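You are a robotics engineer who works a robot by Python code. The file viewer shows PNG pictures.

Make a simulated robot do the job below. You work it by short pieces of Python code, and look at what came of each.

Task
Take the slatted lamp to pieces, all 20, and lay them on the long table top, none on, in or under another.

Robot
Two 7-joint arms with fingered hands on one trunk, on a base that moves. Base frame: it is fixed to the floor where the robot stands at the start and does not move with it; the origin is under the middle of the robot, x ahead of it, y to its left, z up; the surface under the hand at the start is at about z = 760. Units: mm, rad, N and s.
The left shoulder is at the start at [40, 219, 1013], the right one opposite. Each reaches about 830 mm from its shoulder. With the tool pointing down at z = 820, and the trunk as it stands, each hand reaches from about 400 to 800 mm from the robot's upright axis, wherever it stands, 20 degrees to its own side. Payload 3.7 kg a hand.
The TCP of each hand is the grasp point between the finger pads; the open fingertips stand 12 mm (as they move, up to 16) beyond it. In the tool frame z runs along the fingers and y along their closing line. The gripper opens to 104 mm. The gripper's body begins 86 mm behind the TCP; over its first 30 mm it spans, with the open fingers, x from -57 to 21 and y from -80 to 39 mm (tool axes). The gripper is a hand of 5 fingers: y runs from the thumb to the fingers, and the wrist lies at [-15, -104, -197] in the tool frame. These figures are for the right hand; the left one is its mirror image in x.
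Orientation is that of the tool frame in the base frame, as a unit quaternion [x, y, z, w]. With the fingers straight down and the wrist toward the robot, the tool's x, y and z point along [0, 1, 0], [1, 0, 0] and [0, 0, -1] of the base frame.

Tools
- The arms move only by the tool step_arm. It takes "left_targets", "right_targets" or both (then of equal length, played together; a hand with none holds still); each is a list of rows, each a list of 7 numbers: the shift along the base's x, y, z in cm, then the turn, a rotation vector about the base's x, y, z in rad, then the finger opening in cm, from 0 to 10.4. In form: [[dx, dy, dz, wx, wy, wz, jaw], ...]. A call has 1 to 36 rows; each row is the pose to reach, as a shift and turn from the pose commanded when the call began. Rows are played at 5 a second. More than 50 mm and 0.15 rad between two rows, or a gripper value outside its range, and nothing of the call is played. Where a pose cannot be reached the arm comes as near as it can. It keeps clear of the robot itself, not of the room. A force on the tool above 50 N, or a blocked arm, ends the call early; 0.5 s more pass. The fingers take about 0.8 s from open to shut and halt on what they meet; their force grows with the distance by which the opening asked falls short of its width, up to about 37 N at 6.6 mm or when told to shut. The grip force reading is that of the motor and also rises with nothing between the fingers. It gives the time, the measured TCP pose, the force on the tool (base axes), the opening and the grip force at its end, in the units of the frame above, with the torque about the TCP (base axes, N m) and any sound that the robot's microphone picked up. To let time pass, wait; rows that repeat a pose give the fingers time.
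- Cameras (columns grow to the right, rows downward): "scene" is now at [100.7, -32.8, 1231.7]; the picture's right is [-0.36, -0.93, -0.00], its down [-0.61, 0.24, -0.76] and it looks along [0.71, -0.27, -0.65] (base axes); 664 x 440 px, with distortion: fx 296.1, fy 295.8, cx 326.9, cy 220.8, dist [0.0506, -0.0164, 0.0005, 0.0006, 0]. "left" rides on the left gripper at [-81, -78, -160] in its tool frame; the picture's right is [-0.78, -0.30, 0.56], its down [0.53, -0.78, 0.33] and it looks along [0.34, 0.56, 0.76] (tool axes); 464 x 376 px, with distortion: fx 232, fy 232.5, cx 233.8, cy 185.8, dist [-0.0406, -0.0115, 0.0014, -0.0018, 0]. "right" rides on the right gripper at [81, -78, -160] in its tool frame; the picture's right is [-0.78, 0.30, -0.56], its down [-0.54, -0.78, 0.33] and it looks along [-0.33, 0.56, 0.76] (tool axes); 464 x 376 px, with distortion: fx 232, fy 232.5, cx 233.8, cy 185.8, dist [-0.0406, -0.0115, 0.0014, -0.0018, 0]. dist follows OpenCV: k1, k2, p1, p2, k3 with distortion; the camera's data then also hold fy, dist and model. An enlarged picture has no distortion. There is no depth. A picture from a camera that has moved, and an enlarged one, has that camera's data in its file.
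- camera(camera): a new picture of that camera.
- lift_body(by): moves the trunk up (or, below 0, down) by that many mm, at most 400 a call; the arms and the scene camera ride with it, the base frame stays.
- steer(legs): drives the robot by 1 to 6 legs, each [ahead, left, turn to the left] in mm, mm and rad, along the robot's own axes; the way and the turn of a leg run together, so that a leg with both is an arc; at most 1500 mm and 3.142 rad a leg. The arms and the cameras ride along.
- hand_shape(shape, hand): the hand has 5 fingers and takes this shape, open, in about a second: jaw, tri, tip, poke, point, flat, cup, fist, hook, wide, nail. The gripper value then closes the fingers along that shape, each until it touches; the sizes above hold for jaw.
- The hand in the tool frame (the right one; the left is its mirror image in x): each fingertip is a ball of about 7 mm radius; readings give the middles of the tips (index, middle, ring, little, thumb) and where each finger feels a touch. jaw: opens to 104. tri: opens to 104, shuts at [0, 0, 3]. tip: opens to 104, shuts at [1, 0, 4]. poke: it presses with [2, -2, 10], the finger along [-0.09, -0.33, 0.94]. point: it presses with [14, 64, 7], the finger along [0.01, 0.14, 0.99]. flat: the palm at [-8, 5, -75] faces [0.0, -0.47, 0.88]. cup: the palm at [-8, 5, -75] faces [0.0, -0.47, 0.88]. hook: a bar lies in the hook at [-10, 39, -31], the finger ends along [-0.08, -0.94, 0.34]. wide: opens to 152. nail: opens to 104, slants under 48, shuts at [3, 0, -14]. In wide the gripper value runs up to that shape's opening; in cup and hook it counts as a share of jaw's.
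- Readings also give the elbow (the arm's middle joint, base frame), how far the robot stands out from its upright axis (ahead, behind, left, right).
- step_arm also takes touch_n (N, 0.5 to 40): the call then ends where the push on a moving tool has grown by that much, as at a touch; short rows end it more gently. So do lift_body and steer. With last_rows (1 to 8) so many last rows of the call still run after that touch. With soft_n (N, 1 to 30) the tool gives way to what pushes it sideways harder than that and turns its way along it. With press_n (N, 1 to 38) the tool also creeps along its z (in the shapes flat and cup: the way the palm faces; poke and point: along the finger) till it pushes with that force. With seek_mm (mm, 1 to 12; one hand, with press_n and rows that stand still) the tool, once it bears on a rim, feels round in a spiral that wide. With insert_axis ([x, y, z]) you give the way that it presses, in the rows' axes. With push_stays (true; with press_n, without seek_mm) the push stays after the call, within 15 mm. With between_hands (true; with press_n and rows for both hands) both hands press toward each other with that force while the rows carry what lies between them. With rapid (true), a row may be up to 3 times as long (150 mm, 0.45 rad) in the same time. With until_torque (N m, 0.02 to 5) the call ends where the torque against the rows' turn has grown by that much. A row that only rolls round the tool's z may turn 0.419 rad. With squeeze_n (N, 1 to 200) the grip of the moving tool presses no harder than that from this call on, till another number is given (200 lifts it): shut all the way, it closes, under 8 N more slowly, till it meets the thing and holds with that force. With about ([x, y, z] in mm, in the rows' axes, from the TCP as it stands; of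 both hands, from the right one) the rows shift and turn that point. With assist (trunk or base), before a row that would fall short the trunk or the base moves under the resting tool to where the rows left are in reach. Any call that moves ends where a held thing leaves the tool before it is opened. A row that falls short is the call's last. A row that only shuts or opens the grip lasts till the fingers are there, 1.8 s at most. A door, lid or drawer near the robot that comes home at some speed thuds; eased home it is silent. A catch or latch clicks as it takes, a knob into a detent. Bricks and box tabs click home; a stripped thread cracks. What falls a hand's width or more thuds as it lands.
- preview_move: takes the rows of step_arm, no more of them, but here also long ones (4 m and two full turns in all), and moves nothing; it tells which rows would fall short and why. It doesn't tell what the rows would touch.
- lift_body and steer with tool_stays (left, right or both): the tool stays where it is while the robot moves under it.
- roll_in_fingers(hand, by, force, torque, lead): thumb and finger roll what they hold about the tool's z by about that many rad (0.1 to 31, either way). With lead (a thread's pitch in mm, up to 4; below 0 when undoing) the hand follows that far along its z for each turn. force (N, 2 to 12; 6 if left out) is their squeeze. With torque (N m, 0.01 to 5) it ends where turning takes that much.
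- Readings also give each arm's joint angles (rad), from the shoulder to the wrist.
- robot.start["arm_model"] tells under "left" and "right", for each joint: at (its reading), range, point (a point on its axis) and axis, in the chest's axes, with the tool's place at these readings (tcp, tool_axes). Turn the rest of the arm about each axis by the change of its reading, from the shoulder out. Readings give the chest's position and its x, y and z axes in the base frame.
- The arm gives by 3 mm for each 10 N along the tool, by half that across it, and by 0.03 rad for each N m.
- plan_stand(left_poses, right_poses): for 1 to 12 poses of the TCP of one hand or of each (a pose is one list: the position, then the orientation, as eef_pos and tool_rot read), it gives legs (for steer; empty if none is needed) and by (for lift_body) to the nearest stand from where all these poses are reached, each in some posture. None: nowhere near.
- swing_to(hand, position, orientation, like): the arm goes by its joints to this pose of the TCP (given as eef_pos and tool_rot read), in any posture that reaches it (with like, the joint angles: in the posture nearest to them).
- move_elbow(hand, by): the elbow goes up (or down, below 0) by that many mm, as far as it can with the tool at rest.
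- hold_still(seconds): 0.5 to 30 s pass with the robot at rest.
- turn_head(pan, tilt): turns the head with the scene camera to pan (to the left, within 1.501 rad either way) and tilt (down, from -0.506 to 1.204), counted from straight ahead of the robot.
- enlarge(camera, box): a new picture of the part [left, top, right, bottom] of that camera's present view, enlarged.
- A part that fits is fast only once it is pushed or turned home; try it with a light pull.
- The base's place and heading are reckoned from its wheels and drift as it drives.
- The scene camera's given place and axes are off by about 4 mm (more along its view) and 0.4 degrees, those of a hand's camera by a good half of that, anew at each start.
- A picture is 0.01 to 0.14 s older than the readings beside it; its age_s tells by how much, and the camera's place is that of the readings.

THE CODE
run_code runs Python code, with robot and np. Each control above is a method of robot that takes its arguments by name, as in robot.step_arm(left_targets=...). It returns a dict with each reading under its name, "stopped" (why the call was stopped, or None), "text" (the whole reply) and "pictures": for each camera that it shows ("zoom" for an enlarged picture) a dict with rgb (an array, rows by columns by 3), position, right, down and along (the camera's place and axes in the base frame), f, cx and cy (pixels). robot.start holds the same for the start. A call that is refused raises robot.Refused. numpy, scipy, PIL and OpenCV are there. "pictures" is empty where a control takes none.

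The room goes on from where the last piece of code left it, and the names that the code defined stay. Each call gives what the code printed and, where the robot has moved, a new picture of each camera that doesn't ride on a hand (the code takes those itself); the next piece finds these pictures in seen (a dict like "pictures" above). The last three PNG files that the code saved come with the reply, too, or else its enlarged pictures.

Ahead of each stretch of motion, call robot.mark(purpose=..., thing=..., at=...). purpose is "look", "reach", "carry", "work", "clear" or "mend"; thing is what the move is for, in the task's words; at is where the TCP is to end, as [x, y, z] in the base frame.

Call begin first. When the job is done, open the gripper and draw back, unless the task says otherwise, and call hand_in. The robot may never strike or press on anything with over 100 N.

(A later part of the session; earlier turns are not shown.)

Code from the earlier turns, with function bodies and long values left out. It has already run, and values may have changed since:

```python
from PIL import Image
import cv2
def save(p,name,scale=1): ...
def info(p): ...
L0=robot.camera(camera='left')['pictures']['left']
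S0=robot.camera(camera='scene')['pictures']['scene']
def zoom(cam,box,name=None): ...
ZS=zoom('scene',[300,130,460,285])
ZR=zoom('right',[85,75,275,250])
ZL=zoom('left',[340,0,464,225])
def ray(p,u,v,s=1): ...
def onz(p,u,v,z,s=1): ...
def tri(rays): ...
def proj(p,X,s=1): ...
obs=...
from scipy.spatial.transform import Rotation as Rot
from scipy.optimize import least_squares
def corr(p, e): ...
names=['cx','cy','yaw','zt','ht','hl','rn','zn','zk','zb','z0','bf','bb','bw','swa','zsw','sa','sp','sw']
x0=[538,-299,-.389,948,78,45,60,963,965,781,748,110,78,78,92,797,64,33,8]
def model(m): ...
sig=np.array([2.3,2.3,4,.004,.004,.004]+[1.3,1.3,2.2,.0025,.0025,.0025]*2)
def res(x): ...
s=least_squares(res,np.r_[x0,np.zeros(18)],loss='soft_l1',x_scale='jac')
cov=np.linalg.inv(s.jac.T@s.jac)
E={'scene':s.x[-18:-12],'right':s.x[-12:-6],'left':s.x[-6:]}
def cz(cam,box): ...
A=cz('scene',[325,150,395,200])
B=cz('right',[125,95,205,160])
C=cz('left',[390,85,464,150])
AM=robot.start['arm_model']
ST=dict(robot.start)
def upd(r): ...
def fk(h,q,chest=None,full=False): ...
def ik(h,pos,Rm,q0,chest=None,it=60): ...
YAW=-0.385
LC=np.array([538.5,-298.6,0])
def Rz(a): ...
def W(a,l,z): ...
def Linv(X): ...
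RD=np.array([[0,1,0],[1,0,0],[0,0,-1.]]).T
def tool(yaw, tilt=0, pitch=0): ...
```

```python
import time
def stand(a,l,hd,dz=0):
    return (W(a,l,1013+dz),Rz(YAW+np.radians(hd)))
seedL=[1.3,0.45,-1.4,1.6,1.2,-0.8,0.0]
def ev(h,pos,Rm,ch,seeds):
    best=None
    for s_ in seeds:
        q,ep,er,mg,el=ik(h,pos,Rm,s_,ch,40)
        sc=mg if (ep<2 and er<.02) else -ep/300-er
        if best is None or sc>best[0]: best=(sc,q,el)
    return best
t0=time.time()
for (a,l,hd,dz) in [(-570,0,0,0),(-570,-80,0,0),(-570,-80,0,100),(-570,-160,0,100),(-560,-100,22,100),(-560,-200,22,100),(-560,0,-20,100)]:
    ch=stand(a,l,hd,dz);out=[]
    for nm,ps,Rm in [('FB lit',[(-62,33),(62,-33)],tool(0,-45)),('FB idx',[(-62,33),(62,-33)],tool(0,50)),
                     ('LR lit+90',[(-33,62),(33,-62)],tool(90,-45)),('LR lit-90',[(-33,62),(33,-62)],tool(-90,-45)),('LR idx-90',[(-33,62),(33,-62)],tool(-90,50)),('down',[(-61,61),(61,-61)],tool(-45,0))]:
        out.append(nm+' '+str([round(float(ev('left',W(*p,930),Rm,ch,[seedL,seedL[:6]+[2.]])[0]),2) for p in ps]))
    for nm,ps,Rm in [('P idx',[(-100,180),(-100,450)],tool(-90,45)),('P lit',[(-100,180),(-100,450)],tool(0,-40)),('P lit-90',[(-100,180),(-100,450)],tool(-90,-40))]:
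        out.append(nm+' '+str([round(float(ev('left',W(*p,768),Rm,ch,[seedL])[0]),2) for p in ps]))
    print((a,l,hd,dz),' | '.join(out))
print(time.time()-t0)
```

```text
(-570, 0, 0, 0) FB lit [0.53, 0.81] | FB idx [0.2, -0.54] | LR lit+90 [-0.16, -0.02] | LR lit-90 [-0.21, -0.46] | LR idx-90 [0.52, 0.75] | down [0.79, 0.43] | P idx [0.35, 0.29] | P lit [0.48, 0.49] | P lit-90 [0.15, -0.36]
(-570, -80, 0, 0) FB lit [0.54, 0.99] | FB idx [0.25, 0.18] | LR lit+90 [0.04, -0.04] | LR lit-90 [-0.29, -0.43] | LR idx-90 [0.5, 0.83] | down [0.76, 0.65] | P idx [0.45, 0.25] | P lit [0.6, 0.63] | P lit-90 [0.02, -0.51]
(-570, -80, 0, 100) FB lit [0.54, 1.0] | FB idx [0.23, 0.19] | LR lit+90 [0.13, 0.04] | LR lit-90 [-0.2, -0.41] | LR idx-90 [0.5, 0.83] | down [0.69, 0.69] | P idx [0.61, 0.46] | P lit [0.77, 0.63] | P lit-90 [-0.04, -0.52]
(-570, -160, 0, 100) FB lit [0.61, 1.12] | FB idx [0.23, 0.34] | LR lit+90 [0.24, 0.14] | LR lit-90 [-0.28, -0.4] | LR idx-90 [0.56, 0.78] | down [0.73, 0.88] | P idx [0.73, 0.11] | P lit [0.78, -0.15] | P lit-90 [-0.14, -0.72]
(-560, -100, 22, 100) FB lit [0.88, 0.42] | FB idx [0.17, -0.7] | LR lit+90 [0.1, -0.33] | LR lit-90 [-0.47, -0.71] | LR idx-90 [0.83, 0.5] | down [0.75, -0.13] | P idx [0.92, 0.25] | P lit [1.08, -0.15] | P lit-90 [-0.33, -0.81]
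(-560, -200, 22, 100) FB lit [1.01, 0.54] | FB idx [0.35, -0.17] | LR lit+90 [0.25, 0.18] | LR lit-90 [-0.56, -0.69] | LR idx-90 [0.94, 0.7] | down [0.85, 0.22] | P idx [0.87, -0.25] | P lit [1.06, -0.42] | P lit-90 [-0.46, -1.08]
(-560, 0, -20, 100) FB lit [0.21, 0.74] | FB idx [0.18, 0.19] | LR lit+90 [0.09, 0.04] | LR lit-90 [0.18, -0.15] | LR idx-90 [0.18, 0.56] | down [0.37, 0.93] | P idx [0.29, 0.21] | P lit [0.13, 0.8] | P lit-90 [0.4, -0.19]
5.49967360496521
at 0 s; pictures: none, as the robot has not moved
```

```python
robot.mark(purpose='reach',thing='lid of the slatted lamp',at=W(0,0,963).tolist())
r=upd(robot.steer(legs=[[10,-160,-0.385]]));print(r['text'])
r=upd(robot.turn_head(pan=0.25,tilt=0.72))
r=upd(robot.hand_shape(shape='tip',hand='left'));print(r['text'])
```

```text
t: 2.2
left_eef_pos: [393.0, -362.1, 1049.7]
left_tool_rot: [0.83, 0.557, 0.0, -0.001]
left_contact_force: [0.0, 0.8, 0.0]
left_wrist_torque: [-0.01, 0.04, 0.01]
left_finger_gap: 103.8
left_finger_force: 0.0
left_shape: jaw
left_fingertips: [[-6.1, 58.3, 3.8], [11.2, 59.4, 4.1], [28.3, 59.8, -0.2], [42.8, 57.4, -19.4], [0.3, -59.7, 2.5]]
left_joint angles: [1.836, 0.119, -1.098, 1.576, 1.164, -1.967, 1.283]
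left_elbow: [389.6, -63.8, 1106.4]
right_eef_pos: [196.7, -597.9, 1064.2]
right_tool_rot: [0.831, 0.557, 0.001, -0.001]
right_contact_force: [0.0, -0.5, 0.2]
right_wrist_torque: [-0.06, 0.04, -0.02]
right_finger_gap: 103.5
right_finger_force: 0.2
right_shape: jaw
right_fingertips: [[6.4, 58.6, 3.4], [-10.7, 58.2, 3.5], [-27.6, 58.9, -0.2], [-43.2, 57.5, -19.1], [-0.1, -59.4, 1.6]]
right_joint angles: [0.119, 2.019, 0.532, 2.033, -1.241, 1.368, -2.482]
right_elbow: [-170.1, -635.3, 1162.3]
trunk travel left (down, up): [-250.0, 221.0]
robot x, y, heading: [-20.3, -154.4, -0.389]
stands out: [537.0, 419.0, 304.0, 580.0]
chest position: [-20.1, -157.5, 1012.8]
chest axes: [[0.9256, -0.3785, -0.0007], [0.3785, 0.9256, 0.0016], [0.0001, -0.0018, 1.0]]
head pan, tilt: [-0.367, 0.712]
t: 4.5
left_eef_pos: [392.7, -362.4, 1049.6]
left_tool_rot: [0.83, 0.557, 0.0, -0.001]
left_contact_force: [-0.1, 0.1, 0.3]
left_wrist_torque: [-0.02, 0.02, -0.02]
left_finger_gap: 103.2
left_finger_force: 0.0
left_shape: tip
left_fingertips: [[-0.4, 58.0, 3.0], [8.5, -3.6, -45.9], [25.5, -7.9, -50.4], [37.2, -8.9, -55.2], [0.3, -59.7, 2.5]]
left_joint angles: [1.838, 0.117, -1.098, 1.574, 1.162, -1.969, 1.285]
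left_elbow: [389.6, -63.8, 1106.4]
right_eef_pos: [196.6, -598.2, 1064.0]
right_tool_rot: [0.831, 0.557, 0.0, -0.001]
right_contact_force: [-0.3, 0.4, 0.3]
right_wrist_torque: [-0.01, 0.01, -0.01]
right_finger_gap: 103.5
right_finger_force: 0.0
right_shape: jaw
right_fingertips: [[6.4, 58.6, 3.4], [-10.7, 58.2, 3.5], [-27.6, 58.9, -0.2], [-43.2, 57.5, -19.1], [-0.1, -59.4, 1.6]]
right_joint angles: [0.119, 2.018, 0.532, 2.033, -1.241, 1.368, -2.484]
right_elbow: [-170.3, -633.5, 1161.6]
trunk travel left (down, up): [-250.0, 221.0]
robot x, y, heading: [-20.3, -154.3, -0.389]
stands out: [528.0, 419.0, 304.0, 581.0]
chest position: [-20.1, -157.6, 1012.8]
chest axes: [[0.9256, -0.3784, -0.0007], [0.3784, 0.9256, 0.0018], [0.0, -0.0019, 1.0]]
head pan, tilt: [0.25, 0.719]
at 4 s; pictures: scene
```

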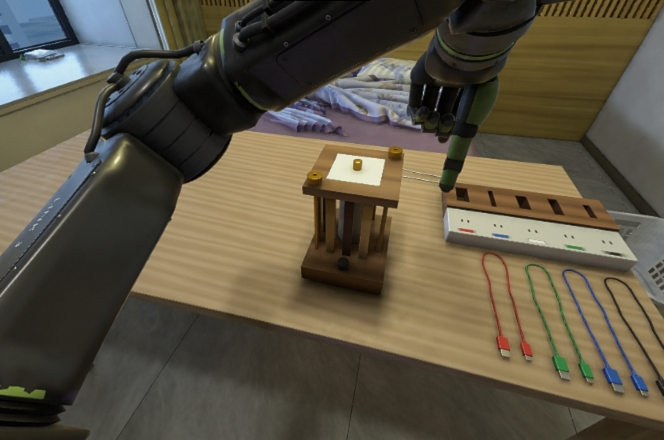

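```python
ZS2=zoom('scene',[280,135,440,300])
L1=robot.camera(camera='left')['pictures']['left']; R1=robot.camera(camera='right')['pictures']['right']
save(ZS2,'a.png',2);save(L1,'b.png',2);save(R1,'c.png',2)
```

```text
at 4 s; pictures: a.png, b.png, c.png
```

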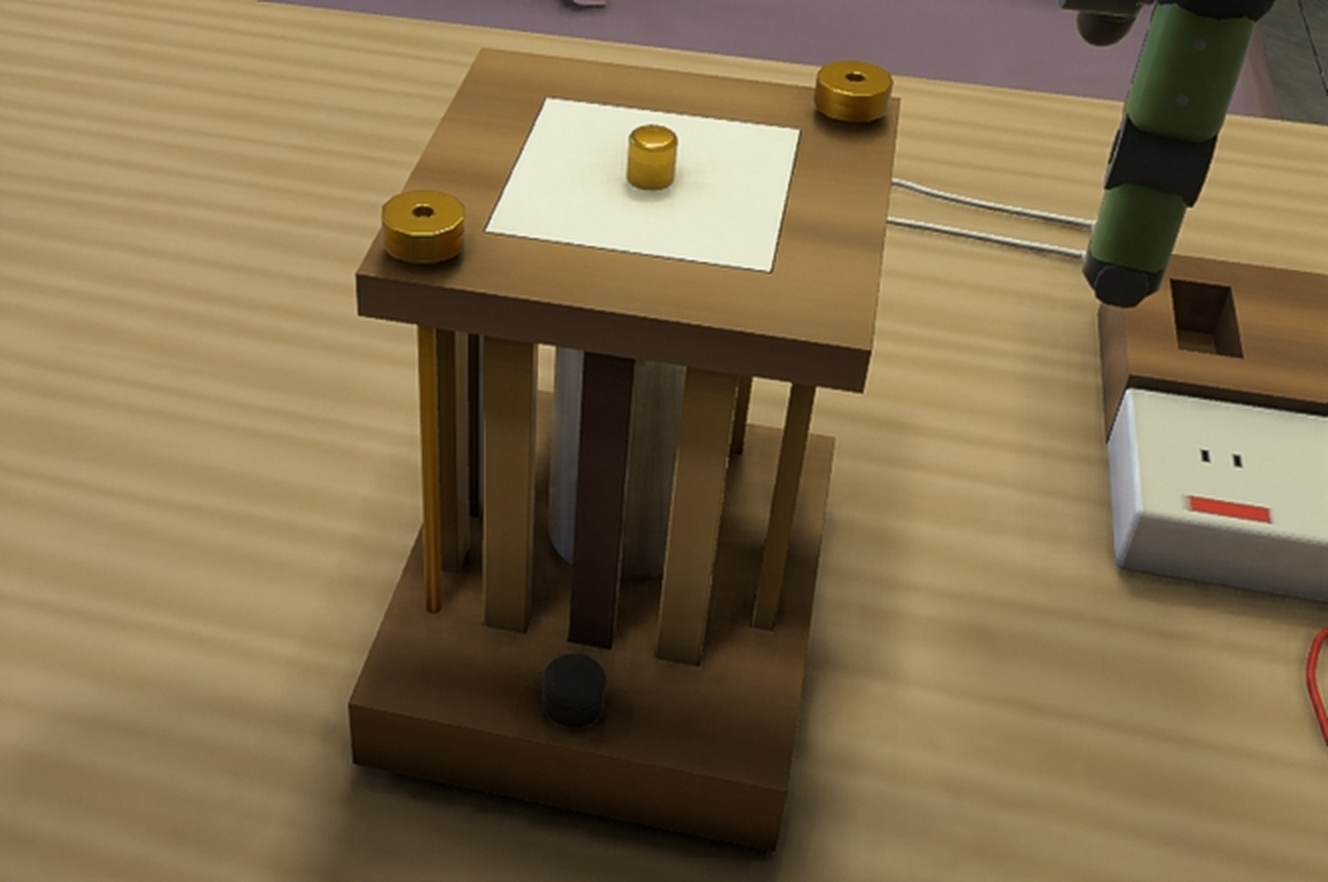

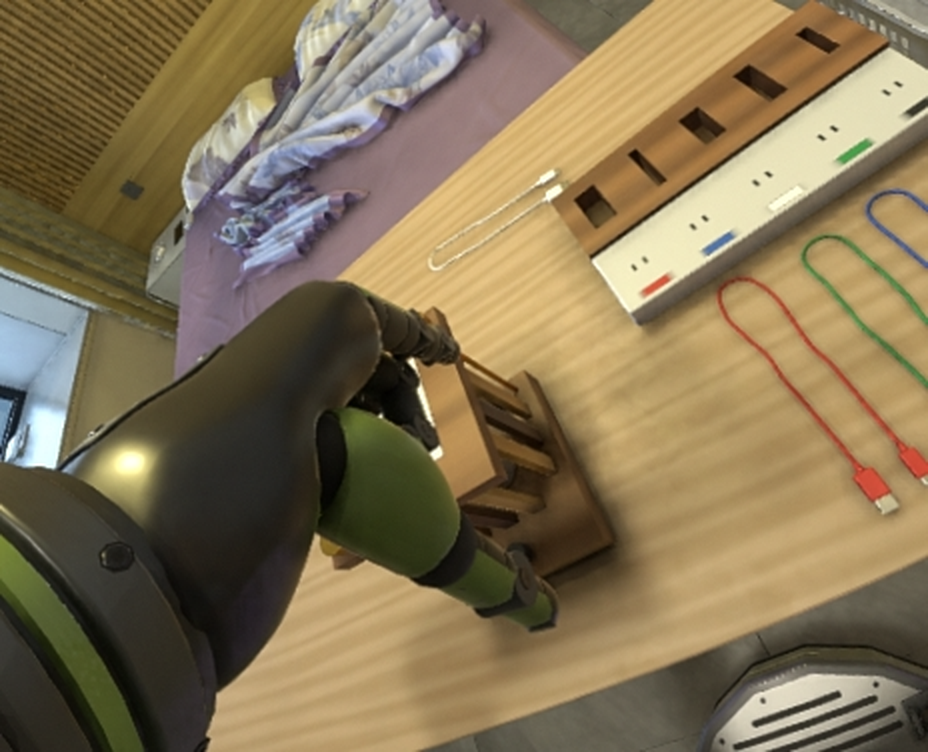

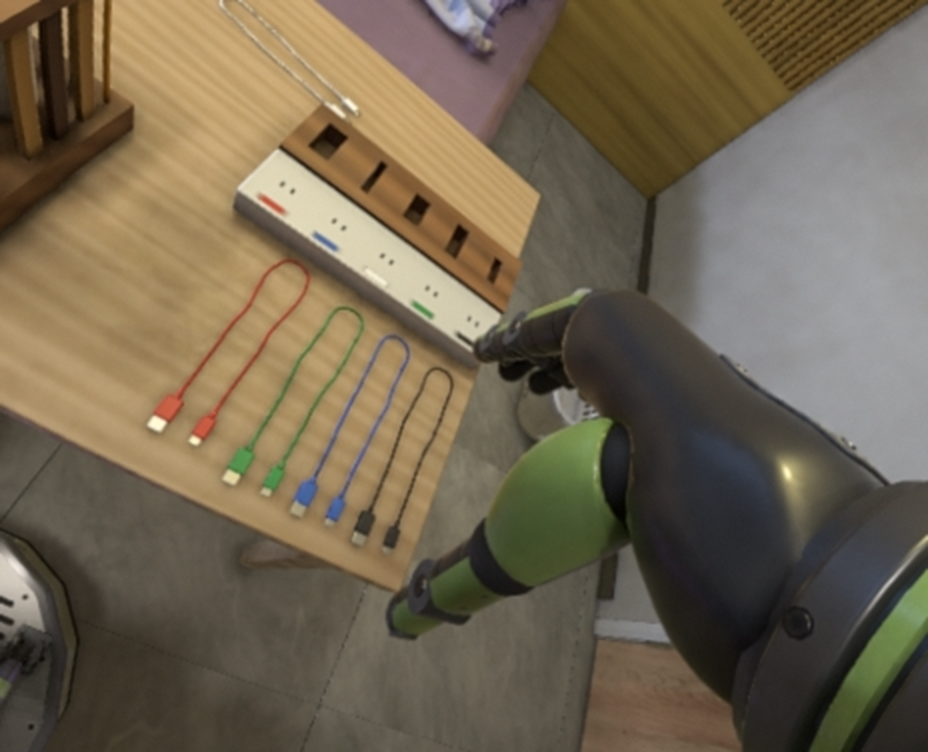

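```python
views=[('scene',ZS,0,{k:v[0] for k,v in obs.items() if v[0]}),('right',ZR,0,{k:v[1] for k,v in obs.items() if v[1]}),('left',ZL,0,{k:v[2] for k,v in obs.items() if v[2]})]
views.append(('scene',ZS2,1,{'topNL':(357,274),'topNR':(869,349),'topFL':(481,48),'topFR':(900,98),'lidNL':(485,231),'lidNR':(772,271),'lidFL':(545,98),'lidFR':(800,129),
 'nut1':(423,211),'nut2':(855,76),'knob':(653,136),'baseNL':(349,704),'baseNR':(787,791),'baseNLb':(353,763),'baseNRb':(776,851),'baseFR':(835,437),'rod1':(433,610),'sw':(575,676),
 's1L':(486,627),'s1R':(526,632),'s2L':(570,642),'s2R':(611,648),'s3L':(657,659),'s3R':(700,665)}))
views.append(('left',L1,1,{'topNR':(498,472),'baseNR':(612,541),'baseFR':(525,371)}))
views.append(('right',R1,1,{'baseFR':(133,105)}))
_model=model
def model2(m,d=None):
    m=np.array(m,float)
    if d is not None: m[:3]+=d
    D=_model(m);mm=dict(zip(names,m));T=lambda v:Rz(mm['yaw'])@np.array(v)+[mm['cx'],mm['cy'],0]
    D['topFR']=T((mm['ht'],-mm['ht'],mm['zt']));D['baseFR']=T((mm['bb'],-mm['bw'],mm['zb']))
    return D
CI={'scene':0,'right':1,'left':2}
def fit(xi=None):
    n=len(names)
    def res(x):
        Ms=[model2(x[:n],x[n+18:n+21]),model2(x[:n])];e=x[n:n+18];r=[]
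        for cam,p,st,o in views:
            c=corr(p,e[6*CI[cam]:6*CI[cam]+6]);ks=list(o)
            r+=list(((proj(c,np.array([Ms[st][k] for k in ks]),2)-np.array([o[k] for k in ks]))/1.5).ravel())
        return np.r_[r,e/sig,x[n+18:]/[10,10,.02],(x[names.index('z0')]-760)/5]
    s=least_squares(res,xi if xi is not None else np.r_[x0,np.zeros(21)],loss='soft_l1',x_scale='jac')
    print({k:round(float(v),3) for k,v in zip(names,s.x)},'drift',s.x[-3:])
    print(np.round(s.x[n:n+18]/sig,2),'rms',np.sqrt(np.mean(s.fun**2)),np.abs(s.fun).max())
    print('sd',np.sqrt(np.diag(np.linalg.inv(s.jac.T@s.jac)))[:n])
    for c,i in CI.items(): E[c]=s.x[n+6*i:n+6*i+6]
    return s
s=fit()
LC=np.array([s.x[0],s.x[1],0]);YAW=s.x[2]
from scipy.spatial.transform import Slerp
CMD={h:[np.array(ST[h+'_eef_pos'],float),Rot.from_quat(ST[h+'_tool_rot']).as_matrix(),10.4] for h in('left','right')}
def meas(h): return np.array(ST[h+'_eef_pos'],float),Rot.from_quat(ST[h+'_tool_rot']).as_matrix()
def path(h,wps,step=40,rstep=.12,blend=25,start=None,ease=True):
    # wps: (pos,R,jaw_cm); corners are rounded; returns absolute rows
    pts=[start or CMD[h]]+[list(w) for w in wps]
    for i in range(1,len(pts)):
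        for j in range(3):
            if pts[i][j] is None: pts[i][j]=pts[i-1][j]
    Pp=np.array([p[0] for p in pts],float);Rr=Rot.from_matrix([p[1] for p in pts]);J=np.array([p[2] for p in pts],float)
    d=np.linalg.norm(np.diff(Pp,axis=0),axis=1);an=(Rr[1:]*Rr[:-1].inv()).magnitude()
    c=np.maximum(np.maximum(d/step,an/rstep),1e-3);T=np.r_[0,np.cumsum(c)]
    n=max(1,int(np.ceil(T[-1]))+(1 if ease and T[-1]>2 else 0))
    u=np.arange(1,n+1)/n
    if ease and n>3:
        w=np.ones(n);w[0]=w[-1]=.5;u=np.cumsum(w)/w.sum()
    ts=np.minimum(u*T[-1],T[-1]);sl=Slerp(T,Rr);out=[]
    for t in ts:
        hw=min(blend/step,t,T[-1]-t);tt=np.linspace(t-hw,t+hw,9)
        p=np.array([np.interp(tt,T,Pp[:,k]).mean() for k in range(3)])
        out.append((p,sl(t).as_matrix(),float(np.interp(t,T,J))))
    return out
def rows(h,ab):
    p0,R0,_=CMD[h]
    return [[*((p-p0)/10).tolist(),*Rot.from_matrix(R@R0.T).as_rotvec().tolist(),float(j)] for p,R,j in ab]
def brief(r,h='left'):
    p,R=meas(h)
    print('t',r['t'],'stopped',r['stopped'],'| L',Linv(p),'err',p-CMD[h][0],'rot',np.round(Rot.from_matrix(R@CMD[h][1].T).as_rotvec(),3).tolist(),'F',r[h+'_contact_force'],'T',r[h+'_wrist_torque'],'gap',r[h+'_finger_gap'],'gf',r[h+'_finger_force'])
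    for ln in r['text'].split('\n'):
        k=ln.split(':')[0]
        if k not in robot.start or k=='stopped': print('   ',ln)
def play(h,ab,**kw):
    r=upd(robot.step_arm(**{h+'_targets':rows(h,ab)},**kw))
    if r['stopped']:
        p,R=meas(h);CMD[h]=[p,ab[-1][1] if Rot.from_matrix(R@ab[-1][1].T).magnitude()<.02 else R,ab[-1][2]]
    else: CMD[h]=list(ab[-1])
    brief(r,h);return r
def go(h,wps,step=40,rstep=.12,blend=25,**kw): return play(h,path(h,wps,step,rstep,blend),**kw)
def prev(h,ab): 
    r=robot.preview_move(**{h+'_targets':rows(h,ab)});print(r['text']);return r
ab=path('left',[(W(0,0,1005),tool(-30),4.0)])
print(len(ab));prev('left',ab)
```

```text
{'cx': 537.437, 'cy': -294.126, 'yaw': -0.382, 'zt': 951.004, 'ht': 77.244, 'hl': 45.055, 'rn': 60.52, 'zn': 965.361, 'zk': 966.635, 'zb': 791.594, 'z0': 758.702, 'bf': 112.962, 'bb': 77.27, 'bw': 77.321, 'swa': 93.546, 'zsw': 806.705, 'sa': 64.097, 'sp': 32.307, 'sw': 7.743} drift [-0.2 -3.6 -0. ]
[-0.1 -0.3  2.7  1.7  0.2 -1.2  0.4 -0.2 -0.2 -0.5 -0.2  0.5 -0.2  0.7  0.3 -0.9 -0.8  1.7] rms 0.7122884802975112 3.5835439549488606
sd [2.1 1.1 0.  1.9 0.4 0.3 0.4 1.9 1.9 2.6 2.8 0.7 1.  0.4 0.9 2.7 0.5 0.3 0.1]
6
every row is in reach
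left fingertips at the last pose, as now bent (base frame): [[572.0, -339.0, 1002.0], [542.0, -284.0, 1051.0], [552.0, -271.0, 1055.0], [561.0, -263.0, 1061.0], [501.0, -247.0, 1003.0]]
at 4 s; pictures: scene
```

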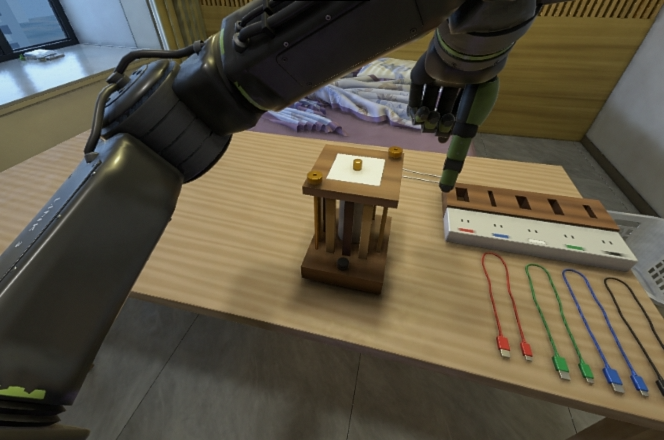

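```python
robot.mark(purpose='reach',thing='lid of the slatted lamp',at=W(0,0,965).tolist())
r=play('left',ab);print(r['left_fingertips'],r['left_joint angles'])
ZL2=zoom('left',[160,120,350,290]);L2=robot.camera(camera='left')['pictures']['left']
ZS3=zoom('scene',[295,90,425,215])
save(ZL2,'a.png',2);save(L2,'b.png',2);save(ZS3,'c.png',2)
```

```text
t 6.9 stopped None | L [  -1.5   -0.5 1004.3] err [-1.5  0.1 -0.7] rot [-0.003, 0.001, 0.001] F [0.0, -0.2, 0.3] T [-0.02, -0.01, -0.03] gap 35.3 gf 0.1
    left joints allow a turn about the tool's z of: [1.396, -2.094]
[[-1.3, 26.5, 4.0], [8.9, -4.3, -46.8], [25.1, -6.9, -55.3], [35.7, -8.6, -62.5], [0.5, -27.0, 3.5]] [1.688, 0.48, -1.114, 1.428, 1.337, -1.499, 0.405]
at 7 s; pictures: scene, a.png, b.png, c.png
```

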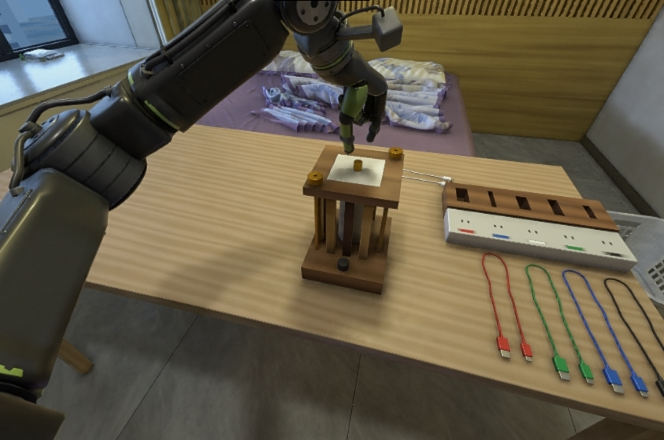

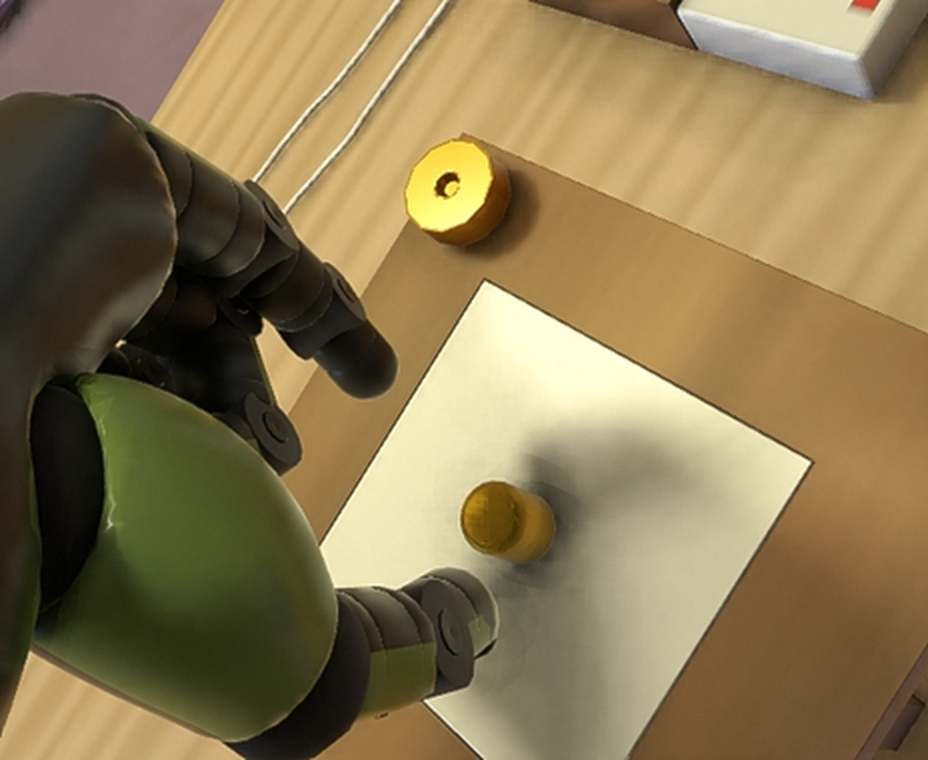

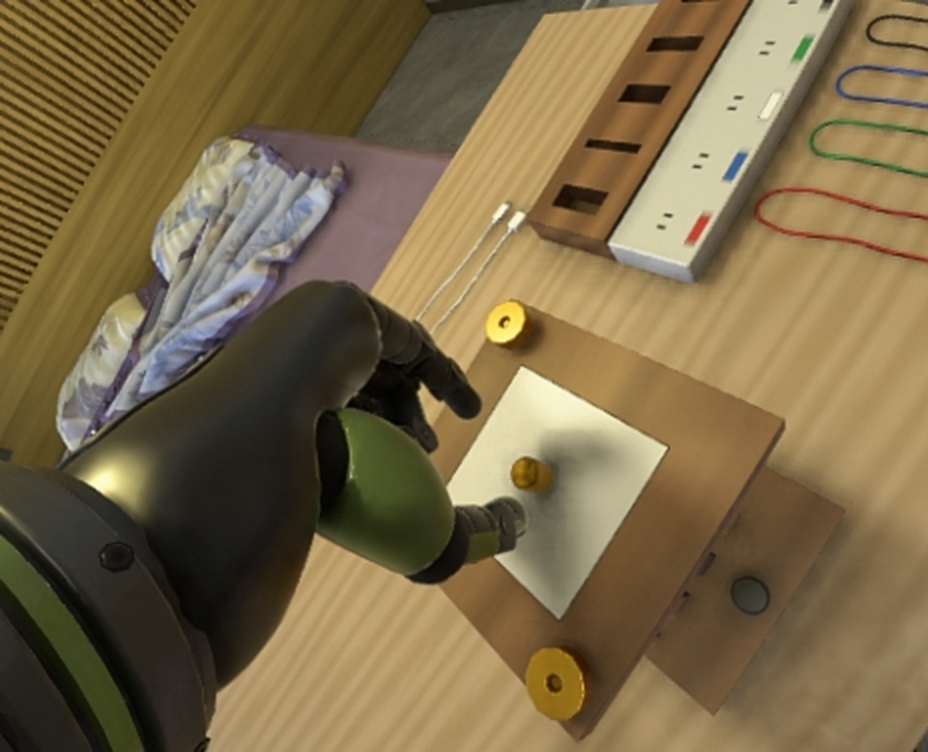

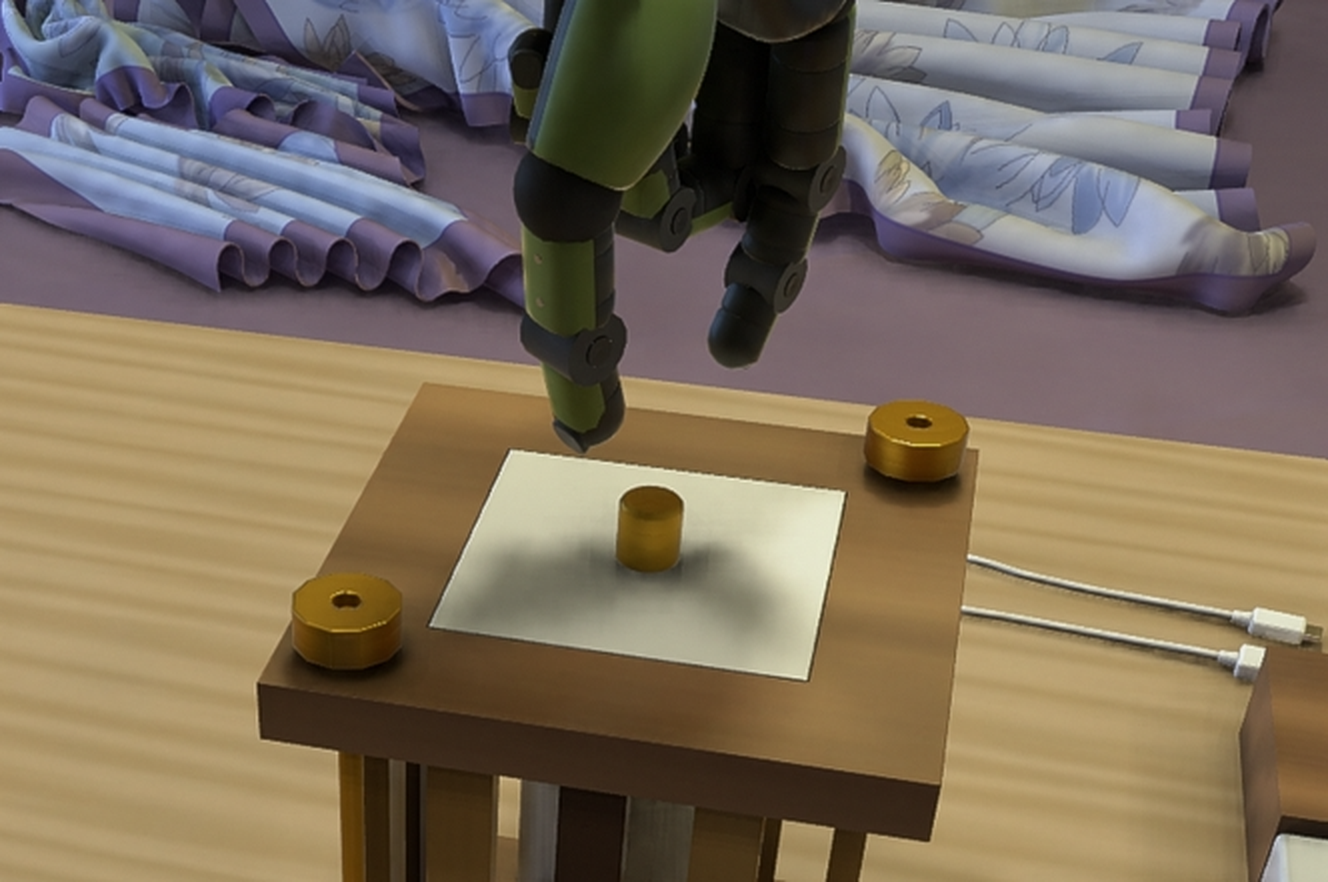

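```python
def tips(h='left'):
    p,R=meas(h);return np.array(ST[h+'_fingertips'])@R.T+p
tp=tips()
print(proj(corr(ZL2,E['left']),tp[[0,4]],2),proj(corr(ZS3,E['scene']),tp[[0,4]],2))
views.append(('left',ZL2,1,{'lidFR':(484,279),'lidNR':(814,462),'topFR':(463,134),'nut2':(447,185),'knob':(489,518)}))
views.append(('left',L2,1,{'lidNL':(559,619),'topNR':(783,419),'topNL':(580,741),'nut1':(554,683),'baseNR':(845,510),'baseNL':(714,715),'sw':(751,596)}))
views.append(('scene',ZS3,1,{'topNL':(258,683),'topNR':(940,785),'topFL':(422,382),'topFR':(979,449),'lidNL':(429,627),'lidNR':(808,681),'lidFL':(509,449),'lidFR':(847,491),'nut1':(346,600),'nut2':(919,421)}))
s=fit(s.x)
print(proj(corr(ZL2,E['left']),tp[[0,4]],2),proj(corr(ZS3,E['scene']),tp[[0,4]],2))
```

```text
[[375.5 358.6]
 [458.7 610.8]] [[736.5 341.2]
 [585.3 412. ]]
{'cx': 538.95, 'cy': -291.59, 'yaw': -0.381, 'zt': 950.261, 'ht': 77.336, 'hl': 45.155, 'rn': 60.558, 'zn': 964.695, 'zk': 966.085, 'zb': 790.723, 'z0': 757.752, 'bf': 112.974, 'bb': 77.493, 'bw': 77.384, 'swa': 94.097, 'zsw': 806.474, 'sa': 64.132, 'sp': 32.342, 'sw': 7.749} drift [ 0.5 -4.  -0. ]
[-1.2 -0.5  3.   1.6  0.1 -1.4 -0.4 -1.8  0.1  0.  -0.5  0.2 -1.6  0.2  1.1 -1.8 -1.3  1.2] rms 0.7327703661534529 3.4441516614848147
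sd [1.2 0.6 0.  1.8 0.4 0.2 0.3 1.8 1.8 2.3 2.5 0.7 0.9 0.4 0.8 2.4 0.5 0.2 0.1]
[[385.8 359.7]
 [471.  614.6]] [[749.  341.1]
 [598.  411.9]]
at 7 s; pictures: none, as the robot has not moved
```

```python
p,R=meas('left')
for uvl,uvs,t in [((363,364),(736,338),tp[0]),((466,603),(592,416),tp[4])]:
    X,e=tri([ray(corr(ZL2,E['left']),*uvl,2),ray(corr(ZS3,E['scene']),*uvs,2)])
    print(R.T@(X-p),R.T@(t-p),e)
    X,e=tri([ray(ZL2,*uvl,2),ray(ZS3,*uvs,2)]);print(' raw',R.T@(X-p),e)
X,e=tri([ray(ZL2,489,518,2),ray(ZS3,651,499,2)]);print('knob raw',R.T@(X-p),e)
X,e=tri([ray(corr(ZL2,E['left']),489,518,2),ray(corr(ZS3,E['scene']),651,499,2)]);print('knob',R.T@(X-p),e)
print(R.T@(ZL2['position']-p))
A=zoom('left',[205,170,285,280]);B=zoom('scene',[330,115,395,165])
def over(pic,name,pts,rad=None,s=2,cam=None):
    im=cv2.resize(pic['rgb'].astype(np.uint8),None,fx=s,fy=s,interpolation=cv2.INTER_CUBIC)
    for q,col in ([(corr(pic,E[cam]),(255,0,0)),(pic,(0,255,255))] if cam else [(pic,(255,0,0))]):
        for X in pts:
            u=proj(q,X,s)[0];rr=2 if rad is None else rad*q['f']*s/np.dot(X-q['position'],q['along'])
            cv2.circle(im,(int(round(u[0])),int(round(u[1]))),int(round(rr)),col,1,cv2.LINE_AA)
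    Image.fromarray(im).save(name)
over(A,'a.png',tp[[0,4]],7,cam='left');over(B,'b.png',tp[[0,4]],7,cam='scene')
```

```text
[ 5.2 30.3  6.7] [-1.3 26.5  4. ] [np.float64(0.07249785923527347), np.float64(0.07249785923527811)]
 raw [ 0.9 30.6  7.1] [np.float64(1.287009496640725), np.float64(1.2870094966406107)]
[  3.1 -24.3   6.8] [  0.5 -27.    3.5] [np.float64(1.054483836043746), np.float64(1.05448383604381)]
 raw [ -1.3 -24.8   6.6] [np.float64(0.0062028388628174785), np.float64(0.006202838862675006)]
knob raw [ 0.2  0.  39.1] [np.float64(1.2521098945862104), np.float64(1.2521098945862474)]
knob [ 4.3 -0.1 38.1] [np.float64(0.16125452698298057), np.float64(0.16125452698290182)]
[ -77.7  -77.7 -160.7]
at 7 s; pictures: a.png, b.png
```

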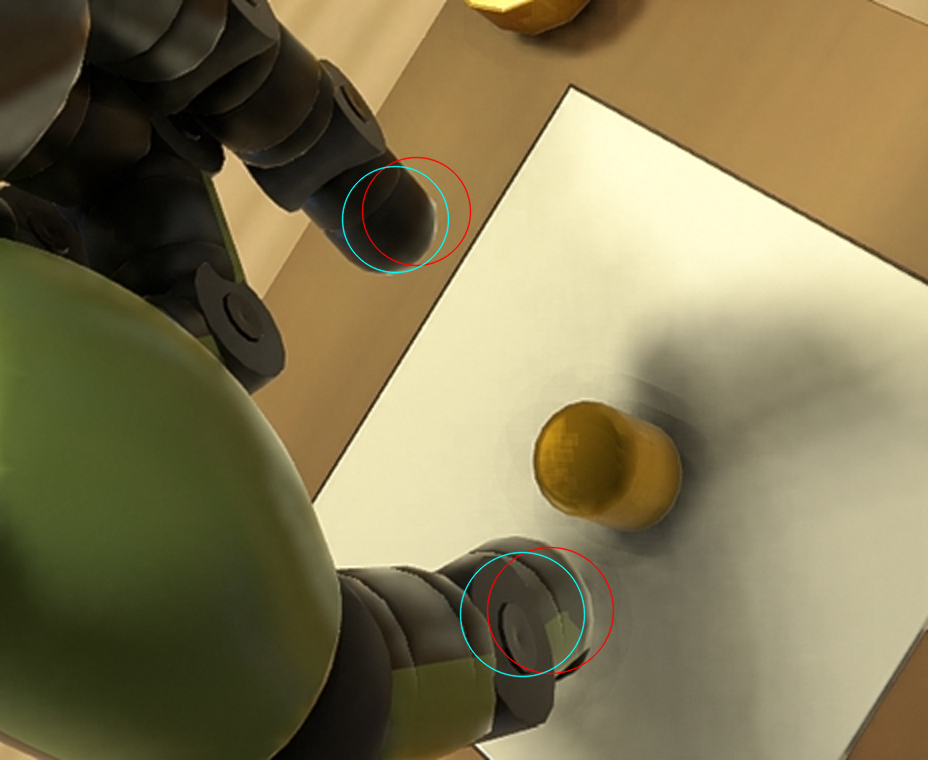

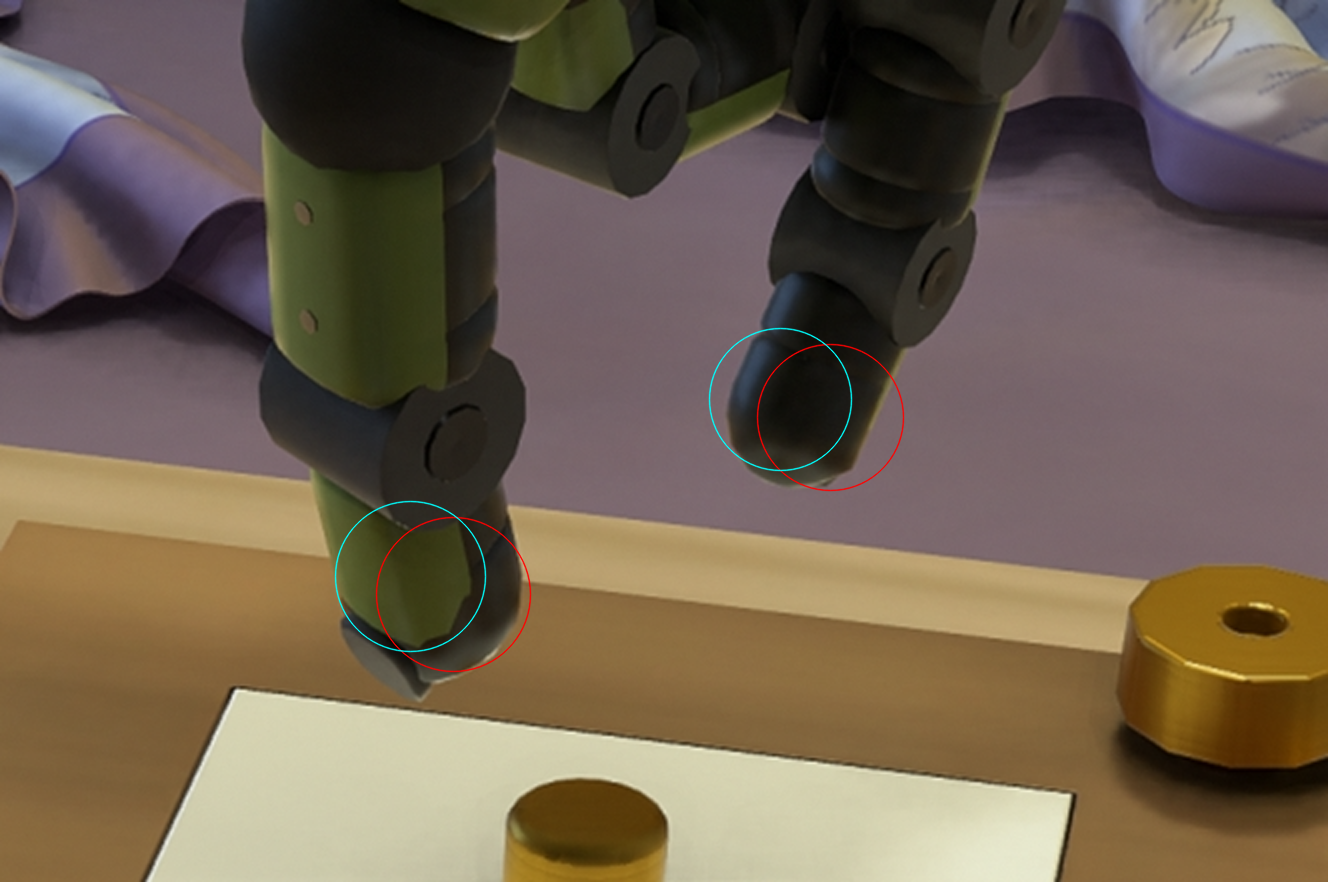

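```python
r=robot.camera(camera='left');print(r['text']);print(r.keys());print(ST['left_eef_pos'],ST['left_tool_rot'],CMD['left'][0],ST['chest position'])
print(r['pictures']['left']['position'],ZL2['position'],ZS3['position'],ZS2['position'])
```

```text
taken
dict_keys(['stopped', 'text', 'taken', 'pictures'])
[535.9, -294.0, 1004.3] [0.945, 0.327, -0.001, 0.001] [ 537.4 -294.1 1005. ] [-20.3, -157.3, 1013.9]
[ 427.  -280.5 1165.1] [ 427.  -280.5 1165.1] [  82.7 -176.8 1232.4] [  82.1 -177.6 1231.1]
at 7 s; pictures: none, as the robot has not moved
```

```python
def camT(p):
    Rm=np.stack([p['right'],p['down'],p['along']],1);U,_,Vt=np.linalg.svd(Rm);return np.array(p['position']),U@Vt
def mount(pic,pos,quat):
    R=Rot.from_quat(quat).as_matrix();c,Rc=camT(pic);return R.T@(c-pos),R.T@Rc
m0=mount(L0,robot.start['left_eef_pos'],robot.start['left_tool_rot'])
m1=mount(L1,[392.7,-362.4,1049.6],[0.83,0.557,0,-0.001])
m2=mount(L2,ST['left_eef_pos'],ST['left_tool_rot'])
for m in (m0,m1,m2): print(m[0],np.round(m[1].T,4).tolist())
def toolfromcam(pic,m=m0):
    c,Rc=camT(pic);R=Rc@m[1].T;return c-R@m[0],R
pp,RR=toolfromcam(L2);print(pp,Rot.from_matrix(RR@CMD['left'][1].T).as_rotvec()*1000)
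print(robot.preview_move(left_targets=[[0,0,0,0,0,0,4]])['text'])
```

```text
[ -79.6  -77.9 -159.6] [[-0.7775, -0.2944, 0.5557], [0.5334, -0.7767, 0.335], [0.333, 0.5569, 0.7609]]
[ -80.7  -76.1 -159.9] [[-0.7762, -0.2942, 0.5576], [0.5337, -0.7774, 0.3329], [0.3355, 0.556, 0.7604]]
[ -77.7  -77.7 -160.7] [[-0.7767, -0.2972, 0.5553], [0.5345, -0.7774, 0.3317], [0.3331, 0.5544, 0.7627]]
[ 537.3 -292.5 1005.2] [ 0.9  2.8 -0.1]
every row is in reach
left fingertips at the last pose, as now bent (base frame): [[553.0, -314.0, 1001.0], [542.0, -284.0, 1052.0], [553.0, -272.0, 1060.0], [561.0, -265.0, 1067.0], [521.0, -272.0, 1002.0]]
at 7 s; pictures: scene
```

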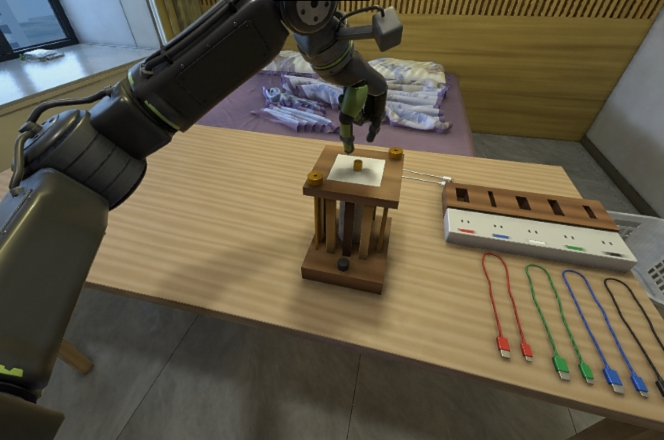

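```python
r=go('left',[(W(-0.5,0.5,957),None,3.4)],step=12,touch_n=2)
print(r['left_fingertips'])
```

```text
t 9.3 stopped stopped in row 6 (left hand): the force on the tool changed by as much as was asked; the commanded pose now lies on the row's line, as far along as the tool got | L [ -0.4   0.6 966.3] err [0. 0. 0.] rot [-0.003, 0.003, 0.003] F [-0.4, -1.2, 1.6] T [-0.02, -0.02, -0.02] gap 33.3 gf 0.1
    left_touch: [-, -, -, -, [-3.6, -28.7, 12.0]]
    left joints allow a turn about the tool's z of: [1.396, -2.094]
    stopped in row 6 (left hand): the force on the tool changed by as much as was asked; the commanded pose now lies on the row's line, as far along as the tool got
[[0.0, 24.1, 4.2], [8.9, -4.3, -46.8], [25.1, -6.9, -55.3], [35.7, -8.6, -62.5], [0.0, -25.6, 3.3]]
at 9 s; pictures: scene
```

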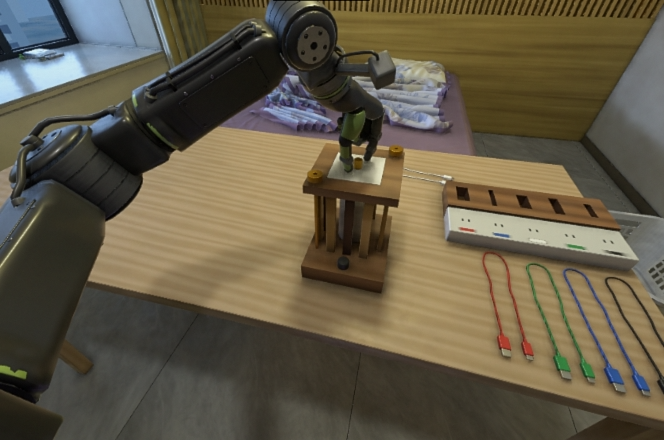

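```python
p=CMD['left'][0].copy()
r=play('left',[(p+[0,0,1.5],CMD['left'][1],2.4),(p+[0,0,1.5],CMD['left'][1],0)],squeeze_n=14)
print(r['left_fingertips'])
save(zoom('left',[190,150,320,290]),'a.png',2)
```

```text
t 10.3 stopped stopped in row 2 (left hand): the held thing left the tool; the commanded pose is now the measured one | L [ -1.8  -0.2 967. ] err [0. 0. 0.] rot [-0.004, -0.001, 0.003] F [-1.8, 1.6, 0.6] T [0.0, 0.0, 0.0] gap 19.3 gf 14.2
    left_touch: [[-1.2, 6.5, 2.5], -, -, -, [-0.2, -7.7, 1.4]]
    left joints allow a turn about the tool's z of: [1.396, -2.094]
    stopped in row 2 (left hand): the held thing left the tool; the commanded pose is now the measured one
[[-0.7, 11.3, 1.9], [8.5, -3.7, -54.3], [25.0, -6.2, -60.9], [36.3, -8.6, -67.3], [-0.6, -13.5, 2.0]]
at 10 s; pictures: scene, a.png
```

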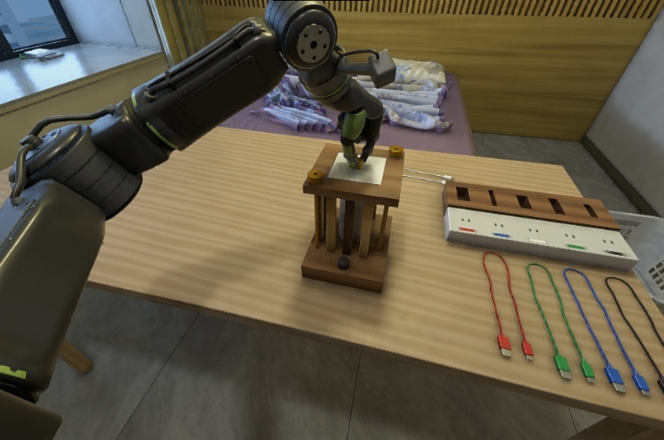

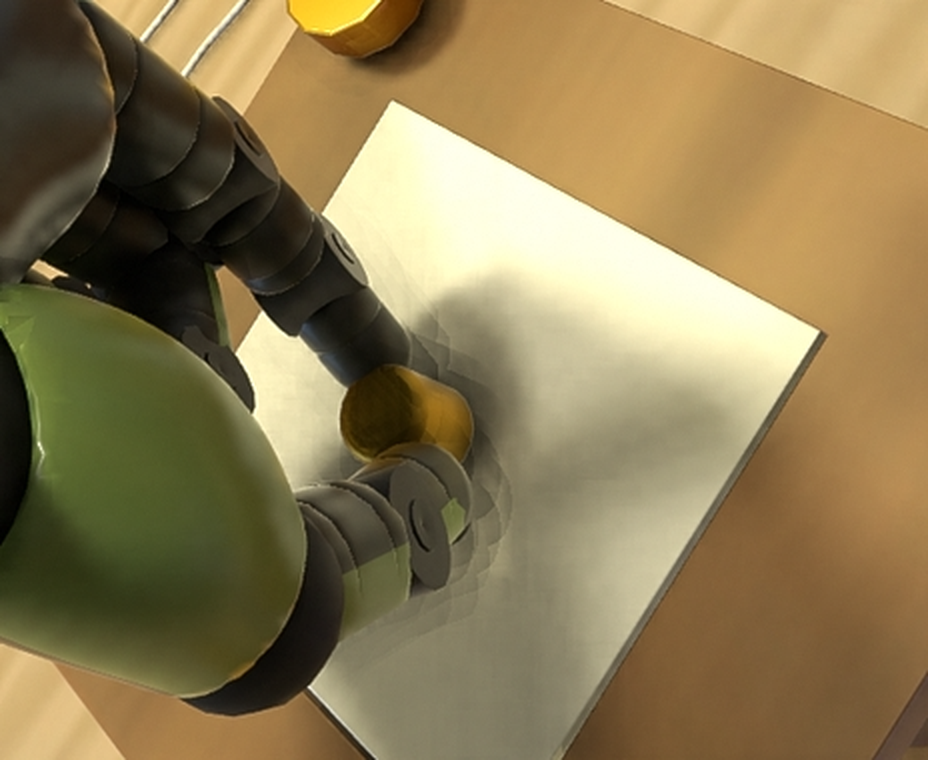

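```python
robot.mark(purpose='carry',thing='lid of the slatted lamp',at=W(115,175,778).tolist())
p=CMD['left'][0].copy()
r=play('left',[(p+[0,0,z],CMD['left'][1],0) for z in (5,14,28,45)])
save(zoom('scene',[295,110,425,215]),'a.png',2)
```

```text
t 11.6 stopped None | L [  -2.     0.1 1012.1] err [-0.1  0.3  0.1] rot [-0.003, 0.001, 0.003] F [1.1, 0.2, -0.9] T [0.01, -0.03, 0.01] gap 18.2 gf 13.4
    left_touch: [[-1.4, 6.9, 2.0], -, -, -, [0.2, -8.2, 1.6]]
    left joints allow a turn about the tool's z of: [1.396, -2.094]
at 12 s; pictures: scene, a.png
```

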